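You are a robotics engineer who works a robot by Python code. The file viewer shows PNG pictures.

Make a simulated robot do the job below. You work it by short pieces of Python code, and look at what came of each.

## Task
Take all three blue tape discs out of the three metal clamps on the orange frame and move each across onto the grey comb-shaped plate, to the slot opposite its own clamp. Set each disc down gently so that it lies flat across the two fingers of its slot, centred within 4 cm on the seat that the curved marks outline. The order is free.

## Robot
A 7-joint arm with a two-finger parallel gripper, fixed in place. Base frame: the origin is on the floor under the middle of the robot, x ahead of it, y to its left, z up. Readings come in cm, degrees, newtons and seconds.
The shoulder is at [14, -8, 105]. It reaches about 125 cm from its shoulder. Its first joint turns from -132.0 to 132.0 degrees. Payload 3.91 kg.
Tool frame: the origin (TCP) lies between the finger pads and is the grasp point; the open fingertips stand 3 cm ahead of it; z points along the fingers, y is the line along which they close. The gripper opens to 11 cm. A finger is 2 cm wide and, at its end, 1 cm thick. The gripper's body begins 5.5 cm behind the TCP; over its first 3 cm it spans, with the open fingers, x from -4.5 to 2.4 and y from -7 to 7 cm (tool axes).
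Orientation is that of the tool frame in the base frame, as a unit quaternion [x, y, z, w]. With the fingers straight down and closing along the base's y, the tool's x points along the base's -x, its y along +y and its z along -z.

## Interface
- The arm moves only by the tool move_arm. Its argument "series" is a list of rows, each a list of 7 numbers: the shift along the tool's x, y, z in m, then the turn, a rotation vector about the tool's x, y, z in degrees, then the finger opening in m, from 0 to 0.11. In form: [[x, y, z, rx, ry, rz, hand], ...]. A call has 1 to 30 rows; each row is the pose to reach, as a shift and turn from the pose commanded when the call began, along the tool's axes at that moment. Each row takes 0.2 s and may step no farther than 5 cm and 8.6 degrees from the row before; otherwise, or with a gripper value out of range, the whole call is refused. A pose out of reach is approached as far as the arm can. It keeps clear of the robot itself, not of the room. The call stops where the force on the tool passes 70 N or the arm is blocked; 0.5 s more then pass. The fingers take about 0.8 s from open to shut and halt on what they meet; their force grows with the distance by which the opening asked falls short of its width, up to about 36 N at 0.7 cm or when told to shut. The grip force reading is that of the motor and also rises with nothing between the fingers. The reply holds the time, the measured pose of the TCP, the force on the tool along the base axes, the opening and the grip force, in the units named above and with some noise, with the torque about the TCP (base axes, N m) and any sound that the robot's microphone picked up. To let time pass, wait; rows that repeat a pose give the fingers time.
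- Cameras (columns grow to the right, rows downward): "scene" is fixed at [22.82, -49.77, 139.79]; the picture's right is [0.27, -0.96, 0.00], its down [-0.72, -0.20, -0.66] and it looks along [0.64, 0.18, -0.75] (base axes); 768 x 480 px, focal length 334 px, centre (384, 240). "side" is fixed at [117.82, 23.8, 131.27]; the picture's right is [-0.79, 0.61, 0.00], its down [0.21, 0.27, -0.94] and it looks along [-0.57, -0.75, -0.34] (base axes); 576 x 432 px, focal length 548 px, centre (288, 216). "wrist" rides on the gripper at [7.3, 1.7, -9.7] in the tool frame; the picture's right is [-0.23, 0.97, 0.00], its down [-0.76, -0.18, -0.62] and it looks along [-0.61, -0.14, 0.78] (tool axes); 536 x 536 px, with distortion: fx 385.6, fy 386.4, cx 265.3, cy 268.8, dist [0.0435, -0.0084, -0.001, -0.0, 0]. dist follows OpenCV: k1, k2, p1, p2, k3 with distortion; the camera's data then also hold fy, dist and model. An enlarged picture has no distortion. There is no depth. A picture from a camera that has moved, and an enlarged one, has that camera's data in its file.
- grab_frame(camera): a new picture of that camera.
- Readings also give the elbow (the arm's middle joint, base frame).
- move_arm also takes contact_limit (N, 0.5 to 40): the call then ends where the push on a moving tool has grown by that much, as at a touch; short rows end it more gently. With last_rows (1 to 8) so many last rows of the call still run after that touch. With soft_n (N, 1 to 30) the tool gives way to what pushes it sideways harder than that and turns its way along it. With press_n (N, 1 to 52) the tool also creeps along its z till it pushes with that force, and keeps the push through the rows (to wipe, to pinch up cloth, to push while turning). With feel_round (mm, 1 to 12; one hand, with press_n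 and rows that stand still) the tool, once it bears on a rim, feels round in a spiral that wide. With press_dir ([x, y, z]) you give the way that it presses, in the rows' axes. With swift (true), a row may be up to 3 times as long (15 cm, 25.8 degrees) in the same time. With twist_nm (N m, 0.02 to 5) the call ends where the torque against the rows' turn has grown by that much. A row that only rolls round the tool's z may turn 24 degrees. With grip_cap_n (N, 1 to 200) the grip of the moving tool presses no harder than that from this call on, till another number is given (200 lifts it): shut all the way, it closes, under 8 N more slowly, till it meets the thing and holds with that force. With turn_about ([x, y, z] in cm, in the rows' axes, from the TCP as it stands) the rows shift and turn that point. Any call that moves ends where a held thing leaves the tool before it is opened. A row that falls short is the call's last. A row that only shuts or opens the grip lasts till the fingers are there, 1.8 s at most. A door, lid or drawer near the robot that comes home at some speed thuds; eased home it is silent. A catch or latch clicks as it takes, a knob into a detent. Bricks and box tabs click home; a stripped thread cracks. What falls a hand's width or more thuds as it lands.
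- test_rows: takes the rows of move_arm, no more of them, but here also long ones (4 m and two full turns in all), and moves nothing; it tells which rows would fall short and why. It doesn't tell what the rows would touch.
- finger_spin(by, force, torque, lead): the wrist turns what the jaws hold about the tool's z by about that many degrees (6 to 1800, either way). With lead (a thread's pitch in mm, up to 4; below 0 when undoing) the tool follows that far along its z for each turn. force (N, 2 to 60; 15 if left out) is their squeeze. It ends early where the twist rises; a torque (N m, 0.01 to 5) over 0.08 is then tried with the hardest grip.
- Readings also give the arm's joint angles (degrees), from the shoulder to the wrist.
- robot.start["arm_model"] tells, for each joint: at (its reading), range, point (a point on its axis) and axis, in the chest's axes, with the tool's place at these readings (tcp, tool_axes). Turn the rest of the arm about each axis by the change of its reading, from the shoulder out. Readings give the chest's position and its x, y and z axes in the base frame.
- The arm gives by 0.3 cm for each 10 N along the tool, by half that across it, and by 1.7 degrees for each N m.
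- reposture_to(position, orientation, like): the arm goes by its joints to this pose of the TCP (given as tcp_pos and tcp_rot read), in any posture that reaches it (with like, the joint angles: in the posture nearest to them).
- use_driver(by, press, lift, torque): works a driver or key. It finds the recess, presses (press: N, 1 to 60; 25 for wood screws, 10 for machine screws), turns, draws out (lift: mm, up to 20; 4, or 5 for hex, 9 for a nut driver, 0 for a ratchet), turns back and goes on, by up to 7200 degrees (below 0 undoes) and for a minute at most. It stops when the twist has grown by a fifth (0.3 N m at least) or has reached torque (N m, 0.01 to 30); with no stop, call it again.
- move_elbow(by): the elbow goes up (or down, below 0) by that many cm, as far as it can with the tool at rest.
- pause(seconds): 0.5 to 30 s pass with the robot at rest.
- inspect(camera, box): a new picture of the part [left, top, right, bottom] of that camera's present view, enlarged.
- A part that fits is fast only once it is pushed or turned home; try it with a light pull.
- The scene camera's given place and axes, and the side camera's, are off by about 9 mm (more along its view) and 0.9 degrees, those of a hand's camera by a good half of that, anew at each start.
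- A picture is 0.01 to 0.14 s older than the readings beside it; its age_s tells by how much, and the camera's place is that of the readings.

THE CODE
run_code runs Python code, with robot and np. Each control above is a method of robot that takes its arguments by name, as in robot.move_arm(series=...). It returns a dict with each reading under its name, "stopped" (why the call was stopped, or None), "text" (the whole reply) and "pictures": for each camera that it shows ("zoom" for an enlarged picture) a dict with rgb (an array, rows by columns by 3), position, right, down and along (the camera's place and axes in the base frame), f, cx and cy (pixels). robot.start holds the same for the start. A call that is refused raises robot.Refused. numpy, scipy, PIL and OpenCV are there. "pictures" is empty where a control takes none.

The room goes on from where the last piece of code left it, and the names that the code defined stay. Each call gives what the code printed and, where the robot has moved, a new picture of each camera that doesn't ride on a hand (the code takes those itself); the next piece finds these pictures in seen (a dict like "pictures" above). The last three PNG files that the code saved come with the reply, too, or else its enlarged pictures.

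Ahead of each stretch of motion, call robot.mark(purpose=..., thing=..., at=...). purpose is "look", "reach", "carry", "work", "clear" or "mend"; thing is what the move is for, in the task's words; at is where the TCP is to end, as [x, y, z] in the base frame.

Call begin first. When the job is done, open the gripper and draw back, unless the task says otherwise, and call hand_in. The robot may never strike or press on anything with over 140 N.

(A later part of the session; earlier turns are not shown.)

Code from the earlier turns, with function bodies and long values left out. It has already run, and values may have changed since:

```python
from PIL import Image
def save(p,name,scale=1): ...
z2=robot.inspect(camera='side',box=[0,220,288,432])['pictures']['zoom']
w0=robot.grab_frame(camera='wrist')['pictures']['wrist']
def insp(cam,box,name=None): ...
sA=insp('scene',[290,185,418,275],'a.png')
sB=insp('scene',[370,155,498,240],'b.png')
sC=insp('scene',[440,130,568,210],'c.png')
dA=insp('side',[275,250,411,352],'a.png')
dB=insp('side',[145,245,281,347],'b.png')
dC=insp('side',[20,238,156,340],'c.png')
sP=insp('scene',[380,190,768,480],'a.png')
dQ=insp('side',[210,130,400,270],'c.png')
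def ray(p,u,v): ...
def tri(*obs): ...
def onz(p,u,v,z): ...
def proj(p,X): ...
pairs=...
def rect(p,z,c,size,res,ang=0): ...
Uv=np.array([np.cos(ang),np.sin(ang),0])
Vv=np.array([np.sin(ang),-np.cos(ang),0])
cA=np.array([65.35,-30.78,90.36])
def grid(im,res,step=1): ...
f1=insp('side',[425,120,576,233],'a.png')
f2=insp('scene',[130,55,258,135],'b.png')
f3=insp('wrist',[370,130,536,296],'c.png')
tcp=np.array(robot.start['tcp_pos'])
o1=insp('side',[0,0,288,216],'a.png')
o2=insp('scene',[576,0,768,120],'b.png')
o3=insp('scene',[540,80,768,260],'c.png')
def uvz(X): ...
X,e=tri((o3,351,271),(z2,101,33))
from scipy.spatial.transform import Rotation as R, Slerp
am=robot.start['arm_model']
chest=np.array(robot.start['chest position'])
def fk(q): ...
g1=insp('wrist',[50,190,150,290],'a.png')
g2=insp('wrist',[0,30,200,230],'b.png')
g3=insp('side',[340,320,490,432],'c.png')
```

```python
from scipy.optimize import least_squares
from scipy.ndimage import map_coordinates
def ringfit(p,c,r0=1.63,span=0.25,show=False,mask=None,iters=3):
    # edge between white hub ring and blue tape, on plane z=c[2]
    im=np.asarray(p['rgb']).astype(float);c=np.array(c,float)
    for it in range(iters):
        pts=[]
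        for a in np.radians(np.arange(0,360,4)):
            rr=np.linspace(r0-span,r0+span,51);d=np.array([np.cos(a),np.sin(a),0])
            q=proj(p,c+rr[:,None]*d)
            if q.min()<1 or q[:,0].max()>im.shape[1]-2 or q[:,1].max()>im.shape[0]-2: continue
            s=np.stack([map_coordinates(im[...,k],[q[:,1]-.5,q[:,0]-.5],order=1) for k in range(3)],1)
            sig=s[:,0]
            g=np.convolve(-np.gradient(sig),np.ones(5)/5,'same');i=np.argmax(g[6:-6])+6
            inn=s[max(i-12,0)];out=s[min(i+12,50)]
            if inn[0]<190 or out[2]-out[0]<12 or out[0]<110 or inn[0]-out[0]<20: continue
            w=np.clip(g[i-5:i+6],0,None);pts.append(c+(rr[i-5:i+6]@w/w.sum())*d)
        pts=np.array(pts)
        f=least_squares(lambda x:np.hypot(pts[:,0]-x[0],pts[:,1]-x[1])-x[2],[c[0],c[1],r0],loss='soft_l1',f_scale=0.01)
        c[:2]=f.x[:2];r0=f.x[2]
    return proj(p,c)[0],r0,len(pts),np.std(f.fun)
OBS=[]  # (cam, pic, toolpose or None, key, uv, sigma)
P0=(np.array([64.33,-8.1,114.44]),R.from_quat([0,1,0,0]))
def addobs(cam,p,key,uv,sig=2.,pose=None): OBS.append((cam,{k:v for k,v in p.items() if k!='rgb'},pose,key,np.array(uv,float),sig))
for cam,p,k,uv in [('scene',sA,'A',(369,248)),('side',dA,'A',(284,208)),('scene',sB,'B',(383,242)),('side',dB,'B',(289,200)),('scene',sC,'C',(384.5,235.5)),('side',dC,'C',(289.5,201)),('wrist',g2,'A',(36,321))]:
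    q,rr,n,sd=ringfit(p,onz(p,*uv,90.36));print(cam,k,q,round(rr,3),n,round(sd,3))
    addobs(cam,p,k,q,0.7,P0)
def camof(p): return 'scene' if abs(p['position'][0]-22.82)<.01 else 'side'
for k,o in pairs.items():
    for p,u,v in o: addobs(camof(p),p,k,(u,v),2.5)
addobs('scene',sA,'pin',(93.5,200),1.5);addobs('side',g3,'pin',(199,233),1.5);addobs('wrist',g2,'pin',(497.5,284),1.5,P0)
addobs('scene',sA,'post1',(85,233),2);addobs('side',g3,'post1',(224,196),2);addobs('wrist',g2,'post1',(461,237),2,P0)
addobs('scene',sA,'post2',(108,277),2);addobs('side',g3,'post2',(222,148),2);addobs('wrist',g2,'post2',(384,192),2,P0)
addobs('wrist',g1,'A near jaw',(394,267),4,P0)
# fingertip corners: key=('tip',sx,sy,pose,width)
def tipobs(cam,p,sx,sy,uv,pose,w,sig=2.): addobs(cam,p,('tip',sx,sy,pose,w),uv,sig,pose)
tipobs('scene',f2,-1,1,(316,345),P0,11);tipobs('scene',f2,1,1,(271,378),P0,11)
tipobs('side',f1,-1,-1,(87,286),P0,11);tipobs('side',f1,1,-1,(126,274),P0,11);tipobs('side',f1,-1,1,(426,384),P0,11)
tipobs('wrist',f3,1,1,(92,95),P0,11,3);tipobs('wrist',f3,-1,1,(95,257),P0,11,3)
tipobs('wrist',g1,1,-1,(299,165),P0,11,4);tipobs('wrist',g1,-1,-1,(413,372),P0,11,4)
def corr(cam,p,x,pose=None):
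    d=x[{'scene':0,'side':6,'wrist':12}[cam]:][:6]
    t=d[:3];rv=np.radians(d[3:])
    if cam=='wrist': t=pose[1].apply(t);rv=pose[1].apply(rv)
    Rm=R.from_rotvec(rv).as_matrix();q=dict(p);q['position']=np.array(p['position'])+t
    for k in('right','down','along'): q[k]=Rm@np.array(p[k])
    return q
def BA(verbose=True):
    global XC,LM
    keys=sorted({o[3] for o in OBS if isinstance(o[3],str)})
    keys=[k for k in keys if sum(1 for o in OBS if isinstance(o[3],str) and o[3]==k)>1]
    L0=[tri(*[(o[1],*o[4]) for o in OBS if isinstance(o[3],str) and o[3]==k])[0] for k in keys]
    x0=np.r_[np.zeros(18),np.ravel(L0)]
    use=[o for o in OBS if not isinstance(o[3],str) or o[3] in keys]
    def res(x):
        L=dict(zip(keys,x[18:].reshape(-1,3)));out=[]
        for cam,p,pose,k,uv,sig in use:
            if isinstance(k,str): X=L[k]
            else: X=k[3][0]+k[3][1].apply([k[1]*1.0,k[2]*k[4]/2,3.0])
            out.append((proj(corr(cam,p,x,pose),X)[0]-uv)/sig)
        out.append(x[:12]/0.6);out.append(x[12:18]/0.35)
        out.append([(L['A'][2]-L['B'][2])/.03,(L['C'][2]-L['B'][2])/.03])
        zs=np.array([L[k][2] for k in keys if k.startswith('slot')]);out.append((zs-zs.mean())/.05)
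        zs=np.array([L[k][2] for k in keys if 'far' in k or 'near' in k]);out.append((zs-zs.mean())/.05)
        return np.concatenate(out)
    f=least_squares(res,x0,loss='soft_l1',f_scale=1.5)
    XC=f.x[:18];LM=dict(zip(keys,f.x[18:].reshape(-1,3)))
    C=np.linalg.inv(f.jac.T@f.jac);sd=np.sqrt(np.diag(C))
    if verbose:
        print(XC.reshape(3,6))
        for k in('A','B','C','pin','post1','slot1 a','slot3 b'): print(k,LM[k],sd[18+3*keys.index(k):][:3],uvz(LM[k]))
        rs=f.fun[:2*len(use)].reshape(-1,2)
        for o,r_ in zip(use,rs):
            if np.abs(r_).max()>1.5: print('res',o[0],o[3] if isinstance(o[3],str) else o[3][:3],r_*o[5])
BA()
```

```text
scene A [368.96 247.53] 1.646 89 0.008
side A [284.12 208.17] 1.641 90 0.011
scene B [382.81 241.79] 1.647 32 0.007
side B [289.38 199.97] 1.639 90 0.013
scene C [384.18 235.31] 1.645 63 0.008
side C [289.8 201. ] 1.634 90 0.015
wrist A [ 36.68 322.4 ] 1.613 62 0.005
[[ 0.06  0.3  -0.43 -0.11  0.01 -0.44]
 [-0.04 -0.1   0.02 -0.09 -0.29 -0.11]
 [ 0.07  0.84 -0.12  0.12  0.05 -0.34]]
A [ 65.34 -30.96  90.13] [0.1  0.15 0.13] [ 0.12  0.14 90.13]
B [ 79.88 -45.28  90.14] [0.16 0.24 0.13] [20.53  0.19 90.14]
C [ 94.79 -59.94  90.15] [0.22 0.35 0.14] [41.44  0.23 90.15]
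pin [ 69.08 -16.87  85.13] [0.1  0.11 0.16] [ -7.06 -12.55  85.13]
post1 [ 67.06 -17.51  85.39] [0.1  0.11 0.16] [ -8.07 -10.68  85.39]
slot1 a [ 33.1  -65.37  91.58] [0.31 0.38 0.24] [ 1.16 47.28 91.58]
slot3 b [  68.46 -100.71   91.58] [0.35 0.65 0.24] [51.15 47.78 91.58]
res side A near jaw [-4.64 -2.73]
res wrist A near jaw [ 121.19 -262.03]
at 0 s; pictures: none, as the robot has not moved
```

```python
OBS[:]=[o for o in OBS if not(o[0]=='wrist' and isinstance(o[3],str) and o[3]=='A near jaw')]
addobs('wrist',g1,'A near jaw2',(394,267),4,P0);addobs('wrist',g2,'A near jaw',(394,425),3,P0)
BA()
def Rdown(yaw): return R.from_euler('z',yaw,degrees=True)*R.from_quat([0,1,0,0])
CMD=[np.array([64.33,-8.1,114.44]),Rdown(0),11.0]   # commanded pose, as tracked
def rows_for(poses):
    p0,R0=CMD[0],CMD[1]
    return [list(R0.inv().apply(p-p0)/100)+list((R0.inv()*Rr).as_rotvec(degrees=True))+[w/100] for p,Rr,w in poses]
def yawof(Rr): y=Rr.apply([0,1,0]);return np.degrees(np.arctan2(-y[0],y[1]))
for nm,c in (('A',LM['A']),('B',LM['B']),('C',LM['C']),('1',LM['A']+5.8*Uv+32.8*Vv),('2',LM['B']+5.8*Uv+32.8*Vv),('3',LM['C']+5.8*Uv+32.8*Vv)):
    for yaw in ((-5,-84) if nm in 'ABC' else (-44.4,)):
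        for s in (1,-1):
            Rr=Rdown(yaw);p=c+Rr.apply([0,s*4.8,0])+[0,0,2]
            t=robot.test_rows(series=rows_for([(p+[0,0,8],Rr,8.7),(p,Rr,8.7)]))
            print(nm,yaw,s,p,t['text'])
```

```text
[[ 0.13  0.26 -0.48 -0.08 -0.01 -0.36]
 [-0.09 -0.06  0.   -0.08 -0.27 -0.05]
 [ 0.09  0.84 -0.1   0.11 -0.07 -0.31]]
A [ 65.36 -30.94  90.15] [0.1  0.15 0.13] [ 0.12  0.11 90.15]
B [ 79.92 -45.22  90.15] [0.15 0.24 0.13] [20.52  0.13 90.15]
C [ 94.84 -59.85  90.15] [0.22 0.34 0.14] [41.41  0.14 90.15]
pin [ 69.11 -16.85  85.16] [0.1  0.1  0.15] [ -7.06 -12.59  85.16]
post1 [ 67.09 -17.49  85.42] [0.1  0.11 0.16] [ -8.06 -10.71  85.42]
slot1 a [ 33.2  -65.35  91.59] [0.3  0.38 0.23] [ 1.21 47.19 91.59]
slot3 b [  68.57 -100.6    91.59] [0.35 0.64 0.23] [51.15 47.63 91.59]
A -5 1 [ 65.78 -26.16  92.15] every row is in reach
A -5 -1 [ 64.94 -35.72  92.15] every row is in reach
A -84 1 [ 70.14 -30.44  92.15] every row is in reach
A -84 -1 [ 60.59 -31.44  92.15] every row is in reach
B -5 1 [ 80.34 -40.44  92.15] every row is in reach
B -5 -1 [ 79.5  -50.01  92.15] every row is in reach
B -84 1 [ 84.69 -44.72  92.15] every row is in reach
B -84 -1 [ 75.15 -45.73  92.15] every row is in reach
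C -5 1 [ 95.26 -55.07  92.15] every row is in reach
C -5 -1 [ 94.42 -64.63  92.15] every row is in reach
C -84 1 [ 99.61 -59.35  92.15] every row is in reach
C -84 -1 [ 90.06 -60.35  92.15] every row is in reach
1 -44.4 1 [ 49.92 -55.    92.15] every row is in reach
1 -44.4 -1 [ 43.2  -61.86  92.15] every row is in reach
2 -44.4 1 [ 64.47 -69.29  92.15] every row is in reach
2 -44.4 -1 [ 57.76 -76.15  92.15] every row is in reach
3 -44.4 1 [ 79.39 -83.91  92.15] every row is in reach
3 -44.4 -1 [ 72.68 -90.77  92.15] every row is in reach
at 0 s; pictures: scene, side
```

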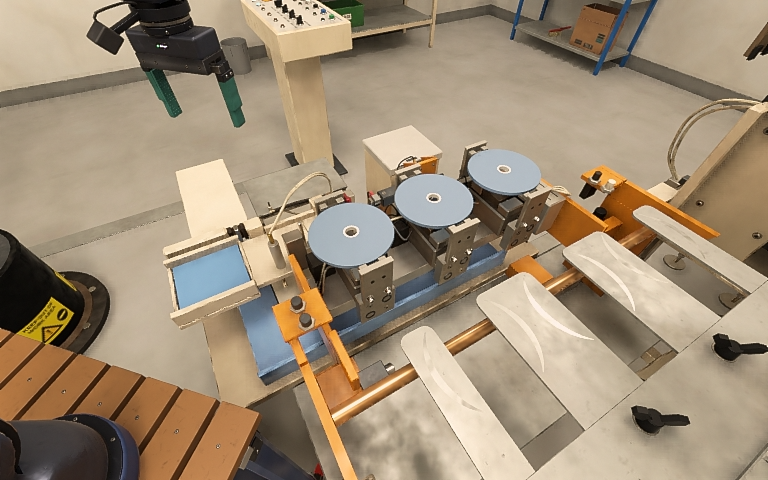

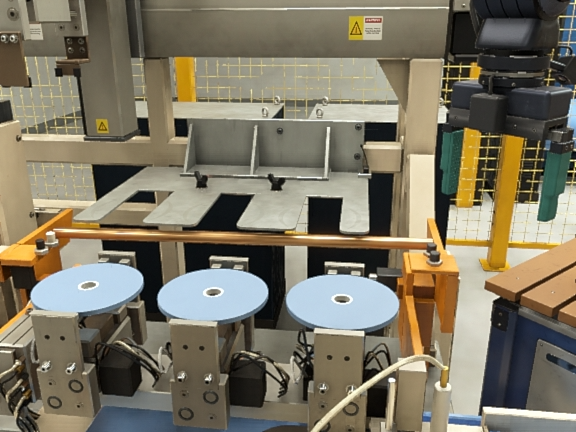

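```python
LOG=[]
def go(poses,**kw):
    global last
    r=robot.move_arm(series=rows_for(poses),**kw);last=r;LOG.append(r)
    CMD[:]=[np.array(poses[-1][0],float),poses[-1][1],poses[-1][2]]
    print(r['text']);print('cmd',CMD[0],'err',np.array(r['tcp_pos'])-CMD[0],(R.from_quat(r['tcp_rot'])*CMD[1].inv()).as_rotvec(degrees=True))
    if r['stopped']: CMD[0]=np.array(r['tcp_pos'])
    return r
def bez(ctrl,yaw1,w1,vmax=4.2,turn=(0,1),wspan=(0,1),nmin=3):
    from math import comb
    ctrl=np.array([CMD[0]]+list(ctrl),float);n=len(ctrl)-1
    t=np.linspace(0,1,400)
    P=sum(comb(n,i)*(t**i*(1-t)**(n-i))[:,None]*ctrl[i] for i in range(n+1))
    s=np.r_[0,np.cumsum(np.linalg.norm(np.diff(P,axis=0),axis=1))];L=s[-1]
    y0=yawof(CMD[1]);w0_=CMD[2]
    def sm(x,a,b): x=np.clip((x-a)/(b-a),0,1);return 0.5*x+0.5*x*x*(3-2*x)
    for N in range(nmin,31):
        tt=(np.arange(N)+.5)/N;v=np.minimum(1,np.minimum(tt,1-tt)/0.3);f=np.cumsum(v)/v.sum()
        yw=y0+(yaw1-y0)*sm(f,*turn)
        if np.diff(np.r_[0,f]).max()*L<=vmax and np.abs(np.diff(np.r_[y0,yw])).max()<8: break
    return [(np.array([np.interp(x*L,s,P[:,k]) for k in range(3)]),Rdown(y),w0_+(w1-w0_)*sm(x,*wspan)) for x,y in zip(f,yw)]
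def pose_of(r): return (np.array(r['tcp_pos']),R.from_quat(r['tcp_rot']))
WO=8.8
def over(c,h,yaw=0,w=WO): return np.array(c)+Rdown(yaw).apply([0,w/2+0.5,0])+[0,0,3+h]
tgt=over(LM['A'],2.0)
robot.mark(purpose='reach',thing='nearest blue tape disc',at=list(over(LM['A'],-1.6)))
pp=bez([tgt+[0,0,12],tgt],0,WO)
for p in pp: print(p[0],round(p[2],2))
r=go(pp)
w1=robot.grab_frame(camera='wrist')['pictures']['wrist'];save(w1,'a.png',1.5)
print(r['pictures'].keys())
```

```text
[ 64.37  -8.72 114.19] 10.97
[ 64.47 -10.55 113.38] 10.87
[ 64.64 -13.54 111.9 ] 10.63
[ 64.84 -16.96 109.84] 10.29
[ 65.02 -20.12 107.38] 9.9
[ 65.18 -22.84 104.45] 9.51
[ 65.29 -24.86 101.  ] 9.17
[ 65.35 -25.81  97.81] 8.93
[ 65.36 -26.03  95.82] 8.83
[ 65.36 -26.04  95.15] 8.8
clock: 2.5
tcp_pos: [65.34, -26.29, 95.22]
tcp_rot: [0.0, 1.0, -0.002, -0.001]
ft_force: [-0.1, -1.0, 0.8]
ft_torque: [-0.01, 0.0, -0.04]
gripper_width: 8.87
grasp_force: 0.0
joint angles: [13.5, 19.9, -6.8, 125.8, 3.8, 34.5, -23.1]
elbow: [35.62, -13.84, 154.11]
joints allow a turn about the tool's z of: [250.0, -210.0]
chest position: [14.02, 0.05, 104.91]
chest axes: [[1.0, -0.0002, -0.0001], [0.0002, 1.0, 0.0], [0.0001, 0.0, 1.0]]
cmd [ 65.36 -26.04  95.15] err [-0.02 -0.25  0.07] [-0.23  0.11  0.  ]
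dict_keys([])
at 3 s; pictures: scene, side, a.png
```

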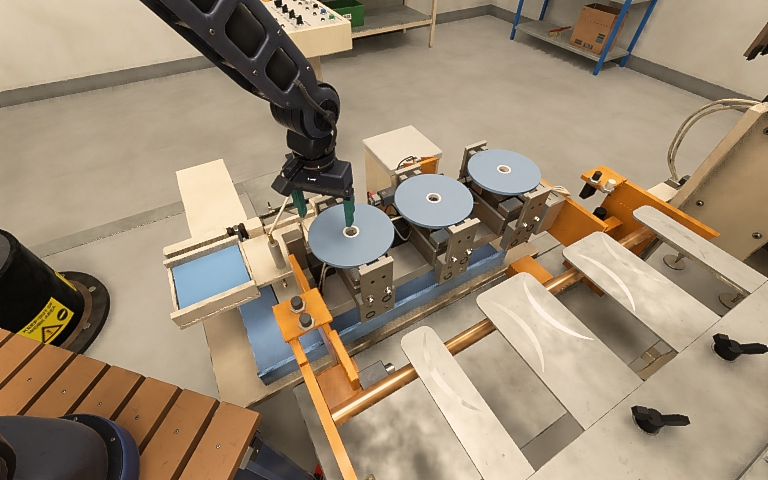

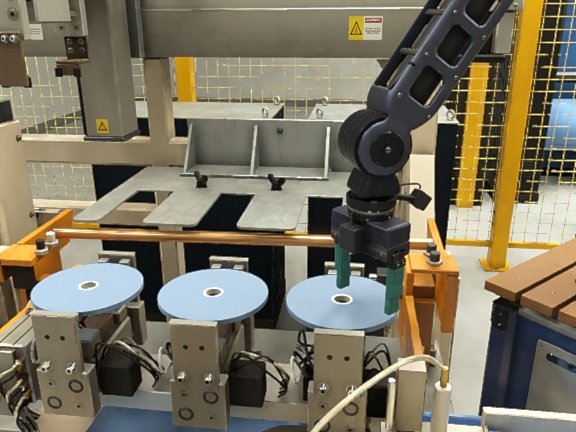

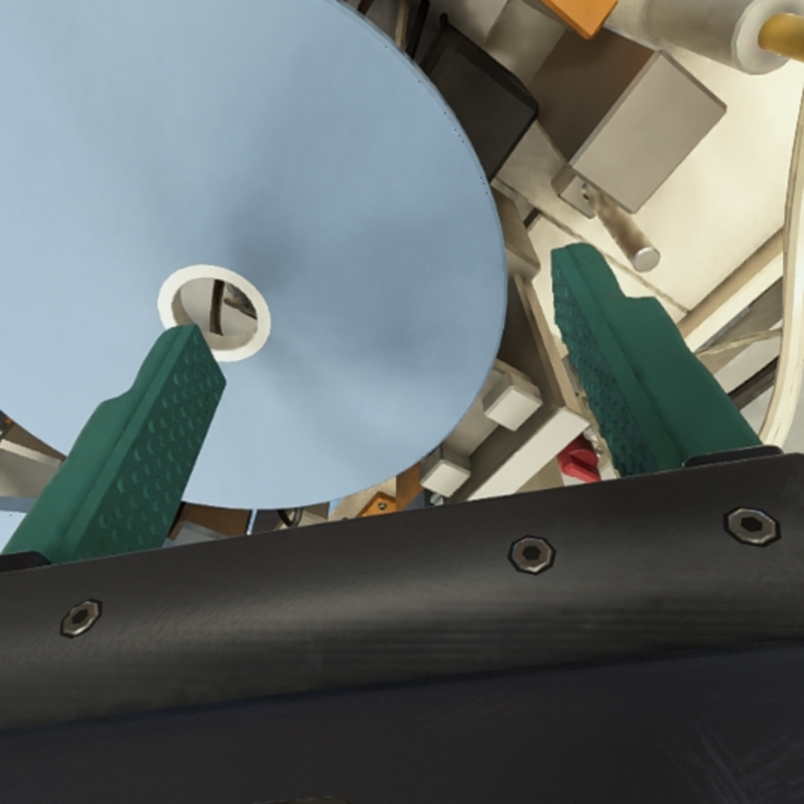

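```python
hs=insp('scene',[280,180,408,260]);hd=insp('side',[315,255,411,327]);hw=insp('wrist',[85,160,205,280])
save(hs,'a.png',2);save(hd,'b.png',2);save(hw,'c.png',2)
P1=pose_of(r)
print(w1['position'],hw['position'],P1[1].inv().apply(hw['position']-P1[0]),hw['right'].tolist(),hw['down'].tolist(),hw['along'].tolist())
print(fk(r['joint angles'])[0])
for cam,p in(('scene',hs),('side',hd),('wrist',hw)):
    pc=corr(cam,p,XC,P1)
    print(cam,'hub',proj(pc,LM['A'])*2)
    for sx in(1,-1):
        for sy in (-1,1):
            print(sx,sy,proj(pc,P1[0]+P1[1].apply([sx,sy*8.87/2,3]))*2)
```

```text
[ 57.99 -24.69 104.93] [ 57.99 -24.69 104.93] [ 7.37  1.56 -9.7 ] [0.2266, 0.974, -0.0031] [0.763, -0.1756, 0.6221] [0.6053, -0.1432, -0.7829]
[ 65.27 -26.1   95.16]
scene hub [[854. 617.]]
1 -1 [[811.97 571.32]]
1 1 [[308.74 469.05]]
-1 -1 [[852.7  487.27]]
-1 1 [[358.02 388.89]]
side hub [[324.57 529.64]]
1 -1 [[398.94 367.41]]
1 1 [[916.3 641.8]]
-1 -1 [[283.88 412.55]]
-1 1 [[799.05 694.91]]
wrist hub [[560.73 491.68]]
1 -1 [[390.22 530.85]]
1 1 [[2478.15  101.79]]
-1 -1 [[577.81 892.49]]
-1 1 [[2510.29  528.38]]
at 3 s; pictures: a.png, b.png, c.png
```

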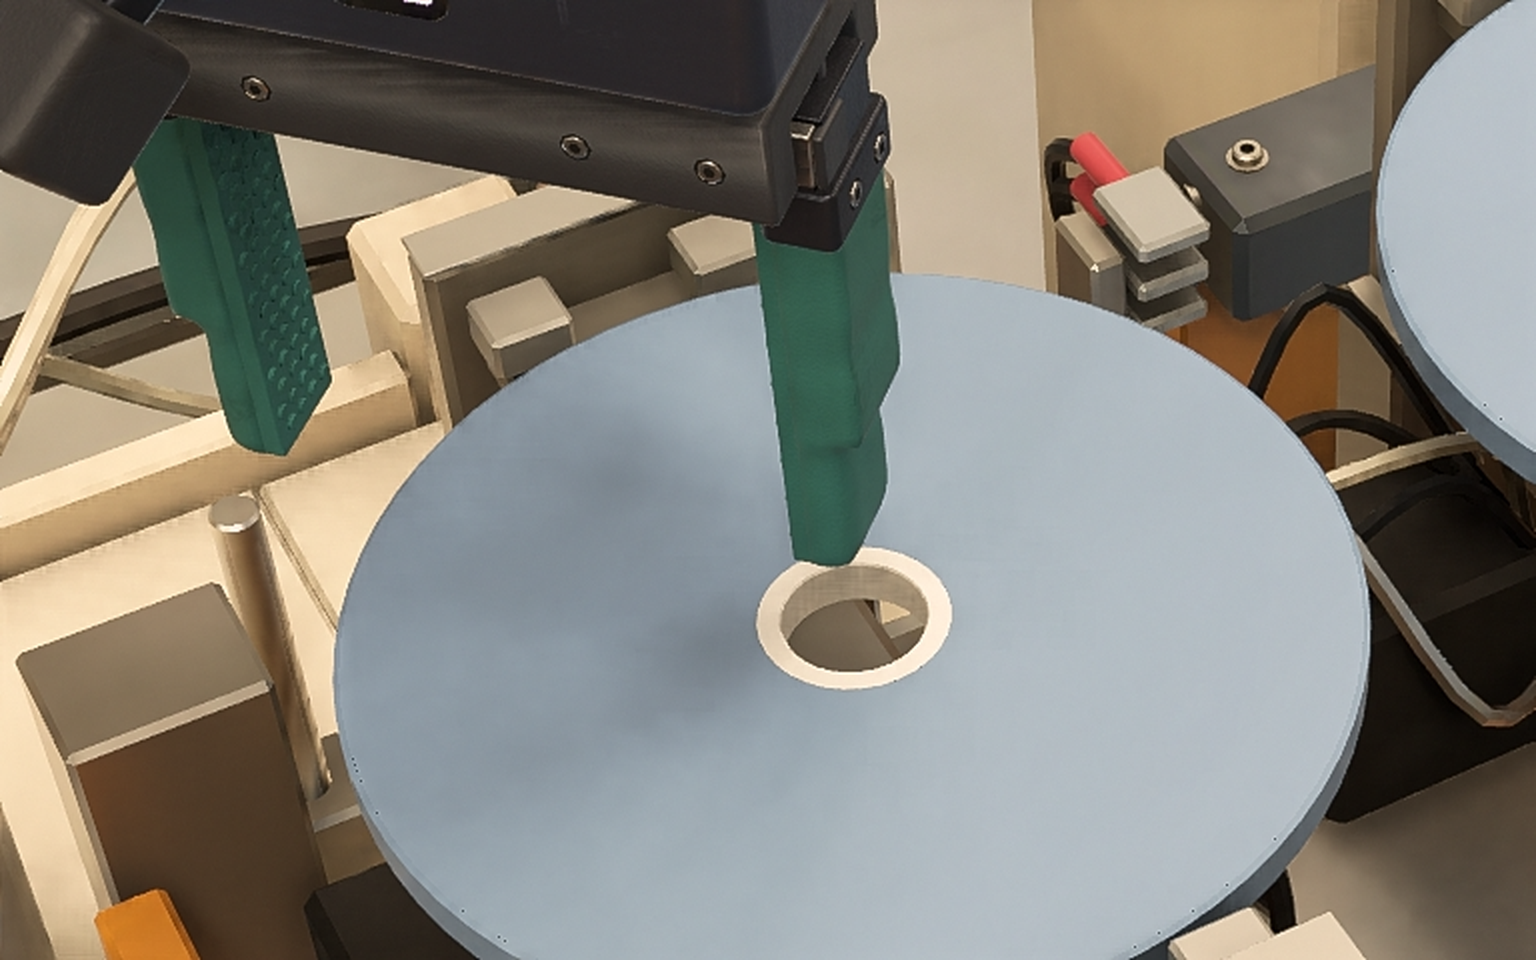

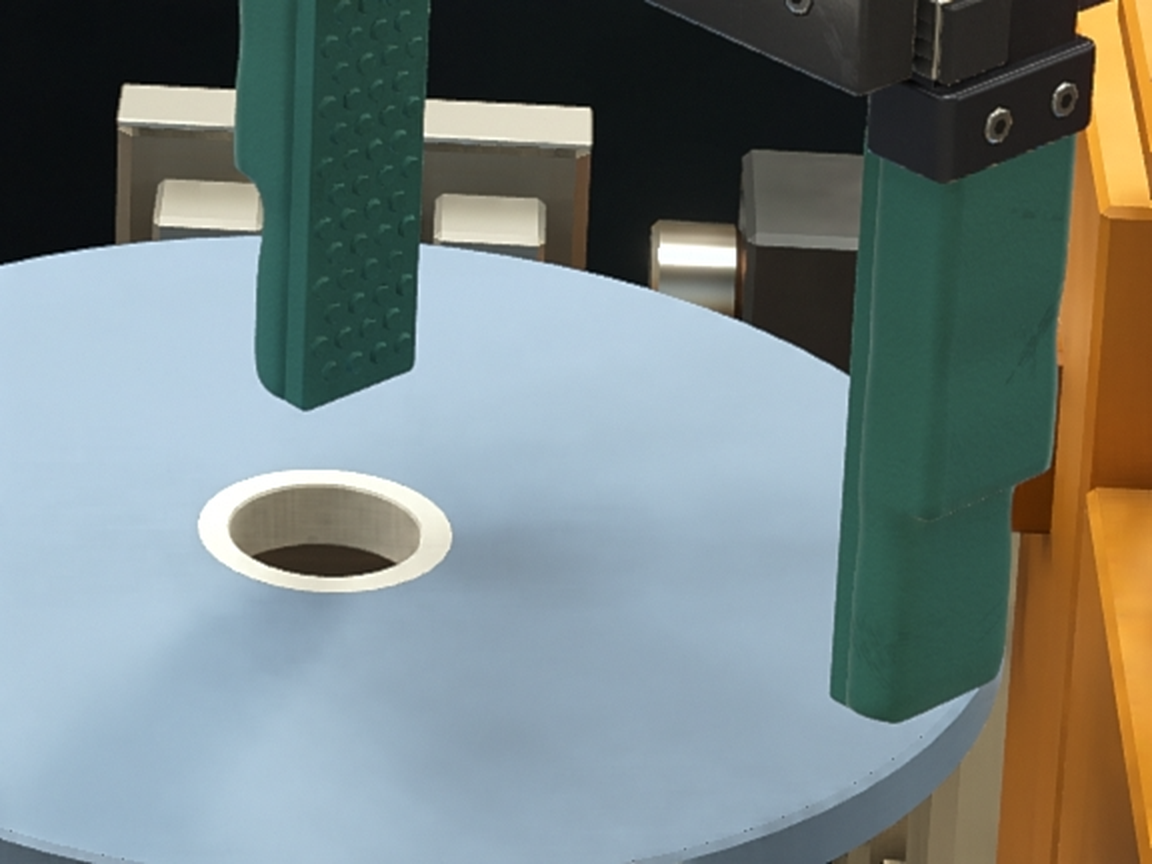

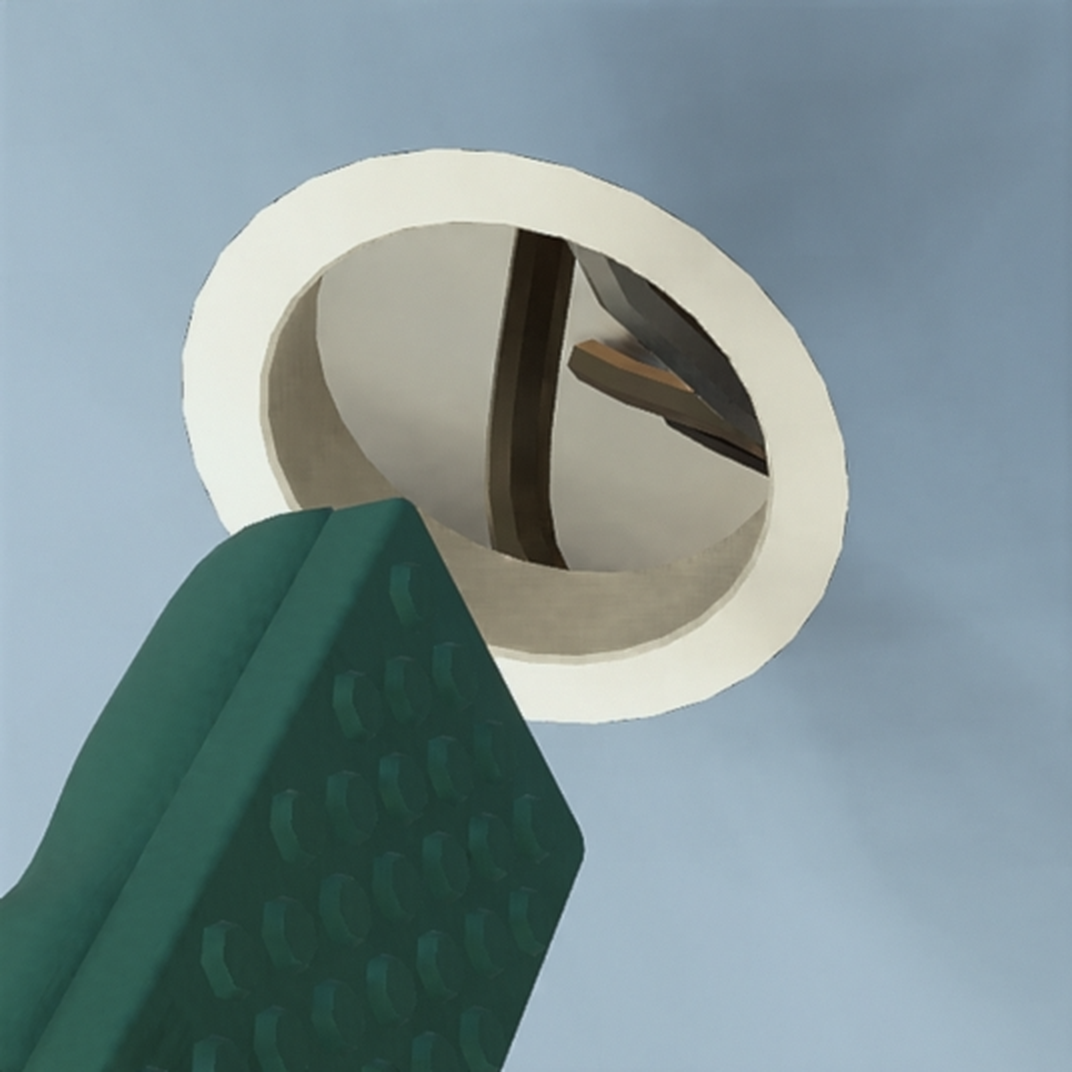

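```python
def camR(p):
    M=np.stack([p['right'],p['down'],p['along']],1);return R.from_matrix(M)
MR=Rdown(0).inv()*camR(w0);MT=np.array([7.28,1.45,-9.74])
def pose_cam(p):
    Rt=camR(p)*MR.inv();return (np.array(p['position'])-Rt.apply(MT),Rt)
P0n=pose_cam(w0);P1=pose_cam(hw);print(P0n[0],P1[0],(P1[1]*Rdown(0).inv()).as_rotvec(degrees=True))
P0[0][:]=P0n[0]
W1=8.83
tipobs('scene',hs,1,1,(287/2,457/2),P1,W1,1.2);tipobs('scene',hs,-1,1,(333/2,380/2),P1,W1,1.2);tipobs('scene',hs,1,-1,(793/2,559/2),P1,W1,1.2)
tipobs('side',hd,1,-1,(415/2,369/2),P1,W1,1.5);tipobs('side',hd,-1,-1,(304/2,412/2),P1,W1,1.5);tipobs('side',hd,-1,1,(829/2,696/2),P1,W1,1.5)
tipobs('wrist',hw,1,-1,(410/2,495/2),P1,W1,3);tipobs('wrist',hw,-1,-1,(588/2,851/2),P1,W1,3)
pc=corr('wrist',hw,XC,P1)
q,rr,n,sd=ringfit(pc,onz(pc,258,218,90.15));print(q,rr,n,sd)
addobs('wrist',hw,'A',q,2,P1)
addobs('wrist',w1,'pin',(646/1.5-.5,259/1.5-.5),1,P1);addobs('wrist',w1,'post1',(633/1.5-.5,214/1.5-.5),1,P1);addobs('wrist',w1,'post2',(568/1.5-.5,164/1.5-.5),1,P1)
addobs('wrist',w1,'A near jaw',(589/1.5-.5,425/1.5-.5),1,P1)
BA()
cs,cd,cw=corr('scene',hs,XC),corr('side',hd,XC),corr('wrist',hw,XC,P1)
print('tip(1,-1)',tri((cs,793/2,559/2),(cd,415/2,369/2)),tri((cs,793/2,559/2),(cd,415/2,369/2),(cw,205,247.5)),P1[0]+P1[1].apply([1,-W1/2,3]))
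print('tip(-1,1)',tri((cs,333/2,380/2),(cd,829/2,696/2)),P1[0]+P1[1].apply([-1,W1/2,3]))
print('tip(-1,-1)',tri((cw,294,425.5),(cd,152,206)),P1[0]+P1[1].apply([-1,-W1/2,3]))
print('hub in tool',P1[1].inv().apply(LM['A']-P1[0]))
for p in (cs,cd,cw): print(ringfit(p,LM['A']))
print('hole r',[np.linalg.norm(onz(cw,u/2,v/2,LM['A'][2])-LM['A']).round(3) for u,v in((260,390),(773,490),(470,221),(570,664),(268,390))])
for th in (0.7,0.8,0.9,1.0): print(th,[np.linalg.norm((onz(cw,u/2,v/2,LM['A'][2]-th)-LM['A'])[:2]).round(3) for u,v in((316,320),(600,573),(720,545))],np.linalg.norm((onz(cd,325/2,544/2,LM['A'][2]-th)-LM['A'])[:2]))
```

```text
[ 64.37  -8.12 114.47] [ 65.25 -26.17  95.18] [-0.19  0.1   0.01]
[259.36 226.61] 1.6006918610143956 72 0.004013397127718136
[[-0.43  0.15 -0.05 -0.18  0.13 -0.75]
 [ 0.37 -0.1   0.29 -0.06 -0.41 -0.28]
 [-0.03  0.91 -0.19  0.24  0.26 -0.05]]
A [ 65.26 -31.22  89.92] [0.03 0.03 0.03] [ 0.24  0.38 89.92]
B [ 79.85 -45.76  89.92] [0.06 0.07 0.04] [20.84  0.56 89.92]
C [ 94.83 -60.65  89.92] [0.08 0.12 0.04] [41.96  0.71 89.92]
pin [ 69.04 -17.07  84.84] [0.05 0.04 0.06] [ -6.95 -12.38  84.84]
post1 [ 67.03 -17.69  85.12] [0.05 0.05 0.07] [ -7.96 -10.52  85.12]
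slot1 a [ 32.58 -65.87  91.28] [0.18 0.19 0.15] [ 1.14 48.   91.28]
slot3 b [  68.12 -101.81   91.28] [0.24 0.31 0.15] [51.67 48.81 91.28]
res wrist ('tip', -1, -1) [3.82 6.12]
res scene ('tip', -1, 1) [ 2.89 -0.34]
res scene ('tip', 1, -1) [-2.68 -0.52]
res side ('tip', 1, -1) [ 2.39 -0.25]
res side ('tip', -1, 1) [-4.33 -1.64]
res wrist ('tip', -1, -1) [6.59 2.95]
tip(1,-1) (array([ 64.27, -30.67,  92.17]), array([0.01, 0.01])) (array([ 64.28, -30.66,  92.17]), array([0.02, 0.01, 0.02])) [ 64.25 -30.6   92.2 ]
tip(-1,1) (array([ 66.21, -21.67,  92.16]), array([0.01, 0.01])) [ 66.25 -21.77  92.17]
tip(-1,-1) (array([ 66.22, -30.65,  92.18]), array([0.01, 0.01])) [ 66.25 -30.6   92.2 ]
hub in tool [-0.01 -5.03  5.28]
(array([427.09, 308.46]), np.float64(1.64751664331626), 80, np.float64(0.005927377341611794))
(array([162.44, 264.84]), np.float64(1.6462922359149978), 90, np.float64(0.007534878767529891))
(array([259.31, 226.54]), np.float64(1.6316749567001003), 71, np.float64(0.00475939608188624))
hole r [np.float64(1.241), np.float64(1.287), np.float64(1.269), np.float64(1.256), np.float64(1.203)]
0.7 [np.float64(1.179), np.float64(1.133), np.float64(1.205)] 0.9147902950877715
0.8 [np.float64(1.204), np.float64(1.193), np.float64(1.235)] 1.0970718911316226
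0.9 [np.float64(1.232), np.float64(1.255), np.float64(1.269)] 1.2793595728688654
1.0 [np.float64(1.264), np.float64(1.318), np.float64(1.306)] 1.4616510633960755
at 3 s; pictures: none, as the robot has not moved
```

```python
p0=CMD[0].copy()
pp=[(p0+[0,dy,-dz],CMD[1],WO) for dy,dz in((-.04,.5),(-.08,1.0),(-.08,1.5),(-.08,2),(-.08,2.5),(-.08,3),(-.08,3.5),(-.08,3.9))]
r=go(pp,contact_limit=5)
hs=insp('scene',[280,180,408,260]);hd=insp('side',[300,255,420,345]);hw=insp('wrist',[60,150,420,400])
save(hs,'a.png');save(hd,'b.png',1.5);save(hw,'c.png',1.5)
print(pose_cam(hw)[0])
```

```text
clock: 4.7
tcp_pos: [65.37, -26.29, 91.33]
tcp_rot: [-0.001, 1.0, -0.002, 0.0]
ft_force: [0.4, -0.4, 0.4]
ft_torque: [0.01, 0.0, -0.01]
gripper_width: 8.87
grasp_force: 0.0
joint angles: [14.1, 23.6, -6.2, 126.5, 4.5, 30.1, -23.8]
elbow: [38.89, -15.0, 152.85]
joints allow a turn about the tool's z of: [250.0, -210.0]
chest position: [14.02, 0.05, 104.91]
chest axes: [[1.0, -0.0002, 0.0], [0.0002, 1.0, 0.0], [0.0, 0.0, 1.0]]
cmd [ 65.36 -26.12  91.25] err [ 0.01 -0.17  0.08] [-0.23  0.    0.11]
[ 65.34 -26.08  91.3 ]
at 5 s; pictures: scene, side, a.png, b.png, c.png
```

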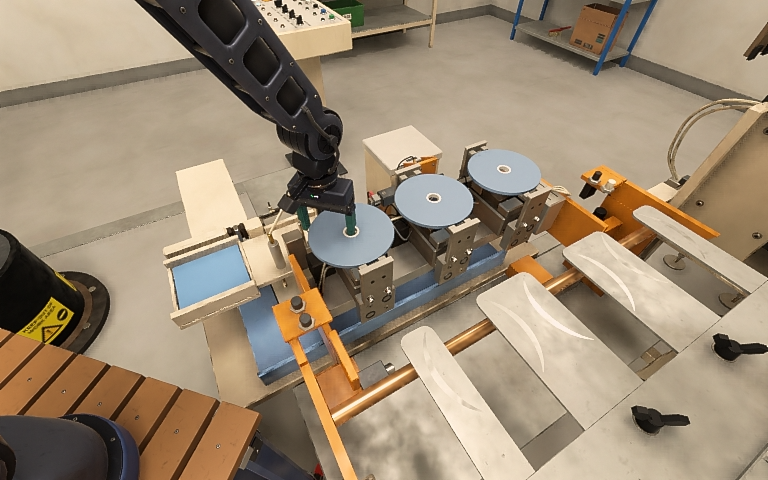

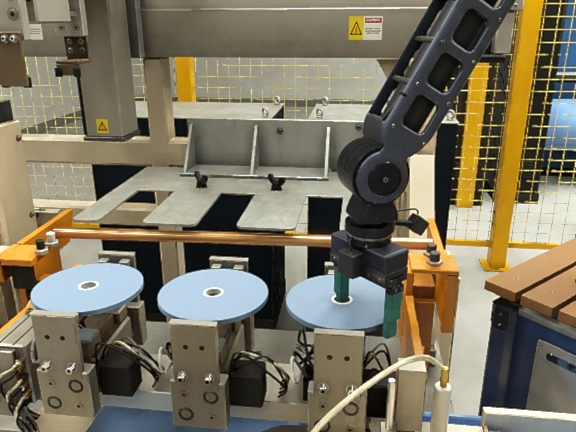

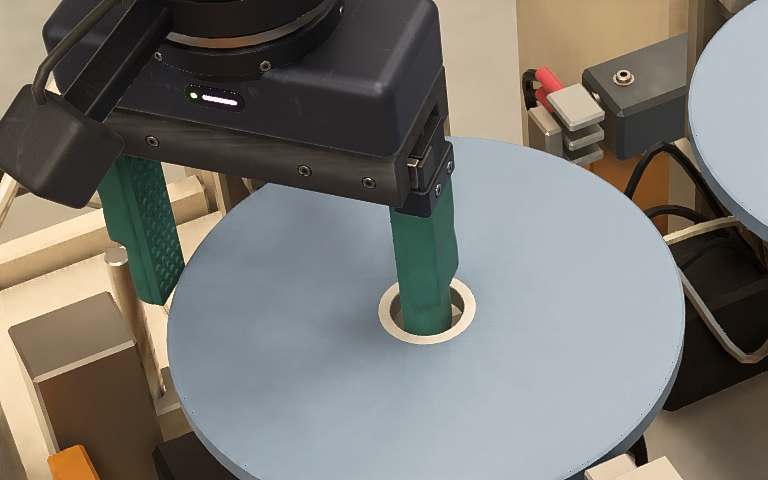

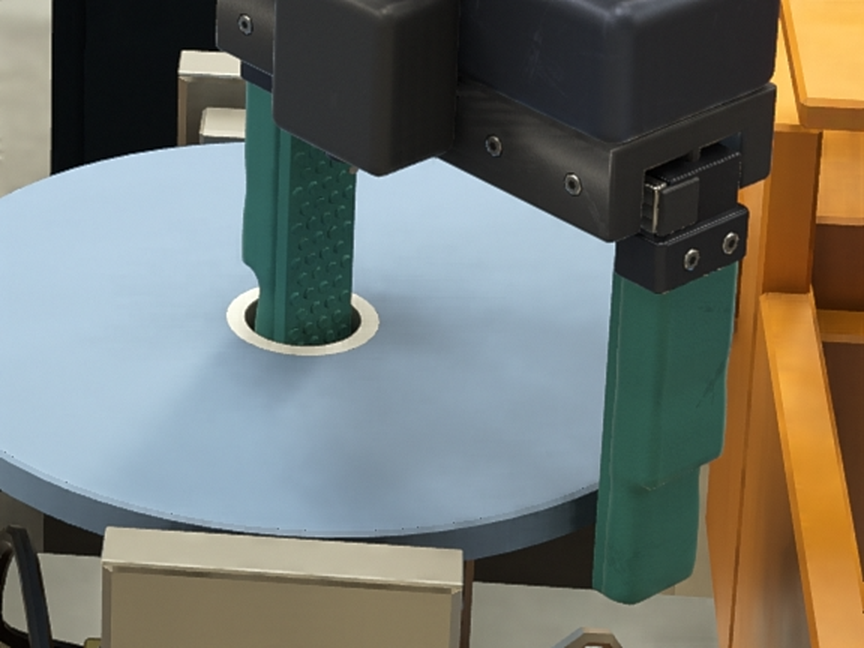

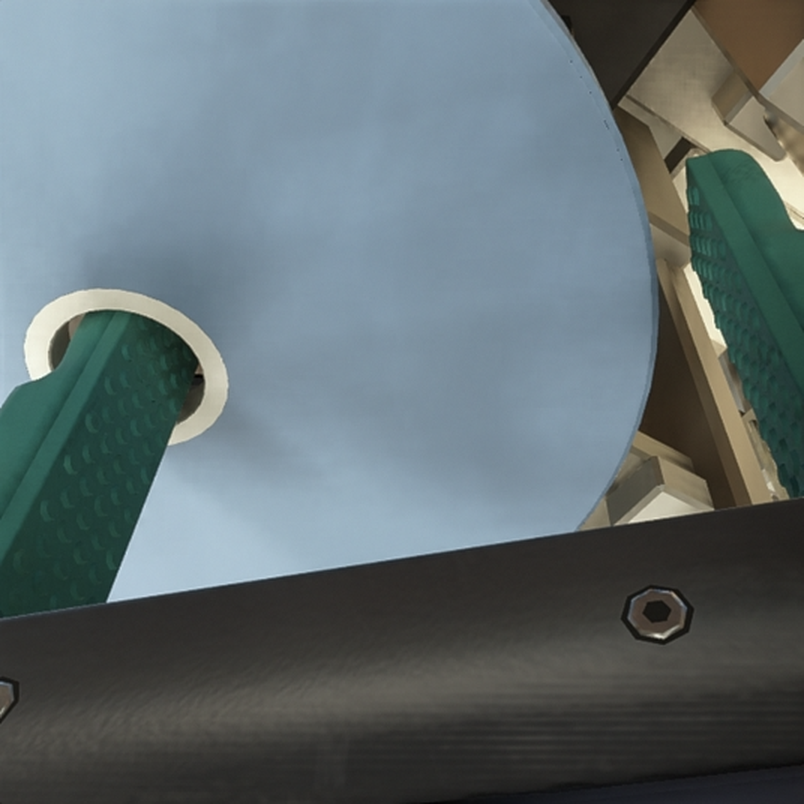

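```python
def hub_in_tool(p,hgt):
    P=pose_cam(p);pc=corr('wrist',p,XC,P)
    c=P[0]+P[1].apply([0,-4.85,hgt])
    q,rr,n,sd=ringfit(pc,c,span=0.4,iters=4)
    X=onz(pc,*q,c[2]);X=pc['position']+(X-pc['position'])*1.635/rr
    return P[1].inv().apply(onz(pc,*q,c[2])-P[0]),P[1].inv().apply(X-P[0]),round(rr,3),n,round(sd,3)
print(hub_in_tool(hw,1.38))
def grip():
    p0=CMD[0].copy();d=CMD[1].apply([0,-1,0])
    return go([(p0+d*s,CMD[1],w) for s,w in((0,8.35),(.13,7.9),(.27,7.0),(.27,6.5))])
r=grip()
hd=insp('side',[300,255,420,345]);hw=insp('wrist',[60,150,420,400])
save(hd,'b.png',1.5);save(hw,'c.png',1.5)
print(hub_in_tool(hw,1.38))
# seats
cP=corr('scene',sP,XC);zP=LM['slot1 a'][2]
d=LM['C']-LM['A'];ang=np.arctan2(d[1],d[0]);print(np.degrees(ang))
Uv=np.array([np.cos(ang),np.sin(ang),0]);Vv=np.array([np.sin(ang),-np.cos(ang),0]);cA=LM['A'].copy()
cen=cA+27*Uv+33*Vv
im=rect(cP,zP,cen,70,0.05,ang)
im=np.clip((im.astype(float)-150)*2.4,0,255).astype(np.uint8)
Image.fromarray(grid(im,0.05,2)[440:1060]).save('a.png')
for k in LM:
    if k.startswith('slot'): print(k,uvz(LM[k]))
```

```text
(array([ 0.05, -4.91,  1.38]), array([-0.  , -4.96,  1.46]), np.float64(1.623), 37, np.float64(0.005))
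clock: 5.8
tcp_pos: [65.35, -26.58, 91.26]
tcp_rot: [0.0, 1.0, -0.001, 0.0]
ft_force: [0.4, 0.7, -0.4]
ft_torque: [0.13, 0.0, -0.01]
gripper_width: 7.91
grasp_force: 34.7
joint angles: [14.5, 23.7, -6.1, 126.4, 4.6, 30.1, -24.1]
elbow: [38.74, -15.0, 152.85]
joints allow a turn about the tool's z of: [250.0, -210.0]
chest position: [14.02, 0.05, 104.91]
chest axes: [[1.0, -0.0002, -0.0001], [0.0002, 1.0, 0.0001], [0.0001, -0.0001, 1.0]]
cmd [ 65.36 -26.39  91.25] err [-0.01 -0.19  0.01] [-0.11  0.    0.  ]
(array([ 0.02, -4.67,  1.38]), array([ 0.05, -4.65,  1.34]), np.float64(1.641), 23, np.float64(0.004))
-44.863026605860725
slot1 a [ 1.28 47.62 91.28]
slot1 b [10.19 47.61 91.29]
slot2 a [22.42 47.76 91.28]
slot2 b [30.96 47.85 91.28]
slot3 a [42.58 48.03 91.29]
slot3 b [51.82 48.01 91.28]
at 6 s; pictures: scene, side, b.png, c.png, a.png
```

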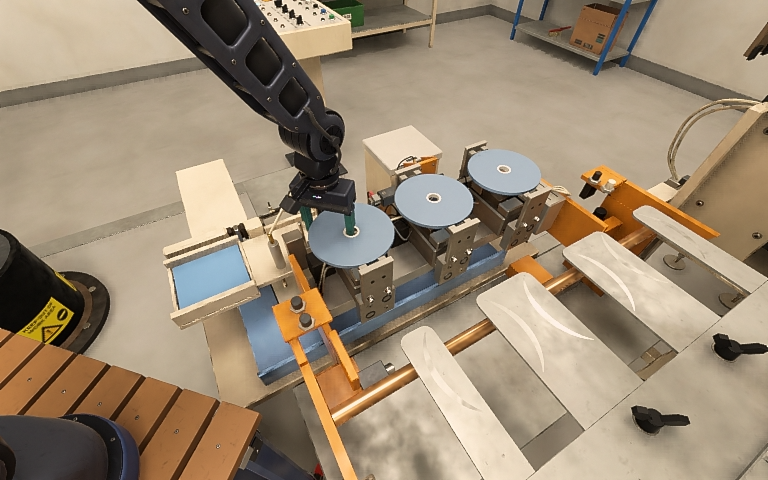

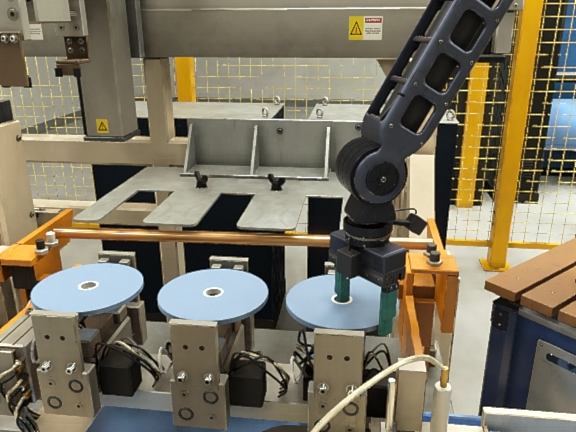

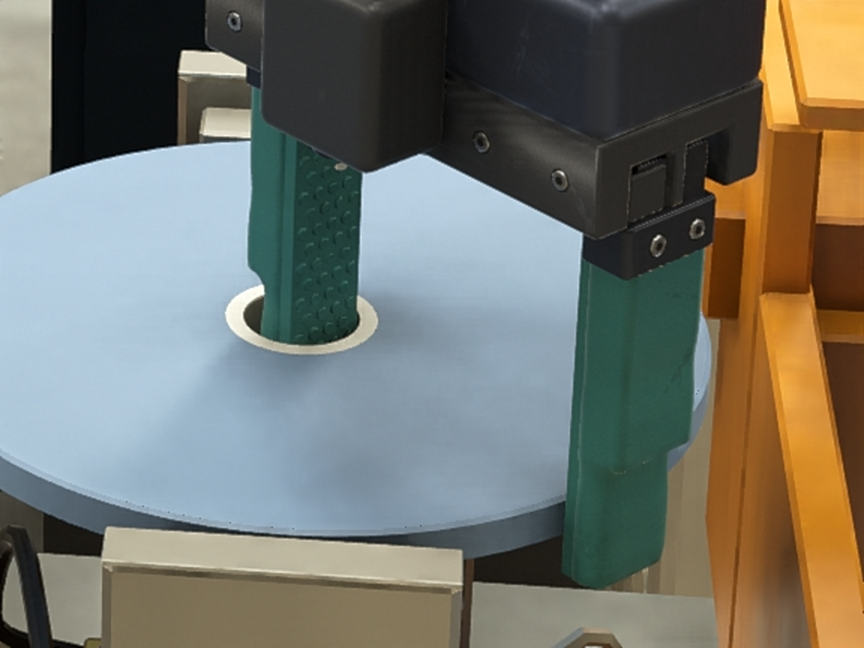

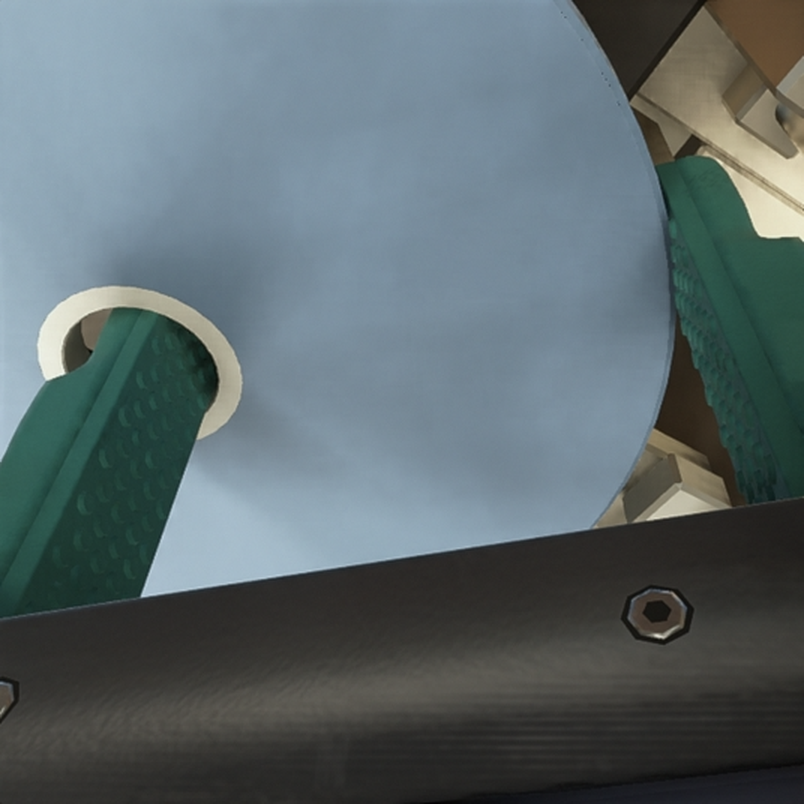

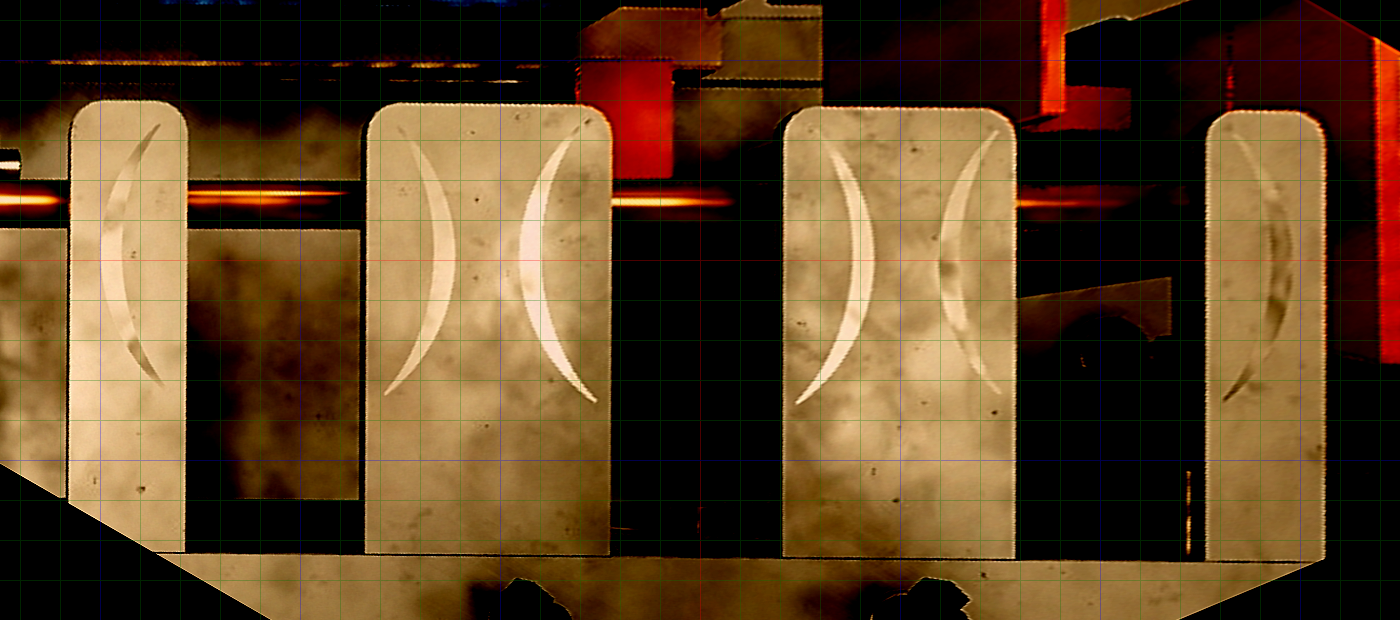

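```python
SEAT=[cA+u*Uv+v*Vv for u,v in((5.9,32.85),(26.85,33.05),(47.8,33.2))]
for s in SEAT: s[2]=zP
YP=-35
def place_tcp(i,h=0): return SEAT[i]+Rdown(YP).apply([0,4.67,0])+[0,0,0.9+1.35+h]
print(SEAT,place_tcp(0))
robot.mark(purpose='carry',thing='nearest blue tape disc',at=list(place_tcp(0)))
p0=CMD[0].copy()
r=go([(p0+[0,0,dz],CMD[1],6.5) for dz in (.4,.9,1.4,1.9,2.4,2.9)],contact_limit=12)
hd=insp('side',[270,235,420,347]);hw=insp('wrist',[60,150,420,400])
save(hd,'b.png',1.5);save(hw,'c.png',1.5)
print(hub_in_tool(hw,1.38))
```

```text
[array([ 46.27, -58.66,  91.28]), array([ 60.98, -73.58,  91.28]), array([ 75.72, -88.47,  91.28])] [ 48.95 -54.84  93.53]
clock: 7.7
tcp_pos: [65.42, -26.46, 94.3]
tcp_rot: [-0.001, 1.0, 0.0, 0.0]
ft_force: [0.0, 0.1, -1.4]
ft_torque: [0.1, -0.02, 0.02]
gripper_width: 7.9
grasp_force: 34.5
joint angles: [14.1, 21.0, -6.4, 125.7, 4.2, 33.5, -23.7]
elbow: [36.87, -14.35, 153.82]
joints allow a turn about the tool's z of: [250.0, -210.0]
chest position: [14.02, 0.05, 104.91]
chest axes: [[1.0, -0.0002, -0.0001], [0.0002, 1.0, 0.0001], [0.0001, -0.0001, 1.0]]
cmd [ 65.36 -26.39  94.15] err [ 0.06 -0.07  0.15] [0.   0.   0.11]
(array([ 0.04, -4.69,  1.38]), array([-0.03, -4.76,  1.49]), np.float64(1.619), 23, np.float64(0.004))
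at 8 s; pictures: scene, side, b.png, c.png
```

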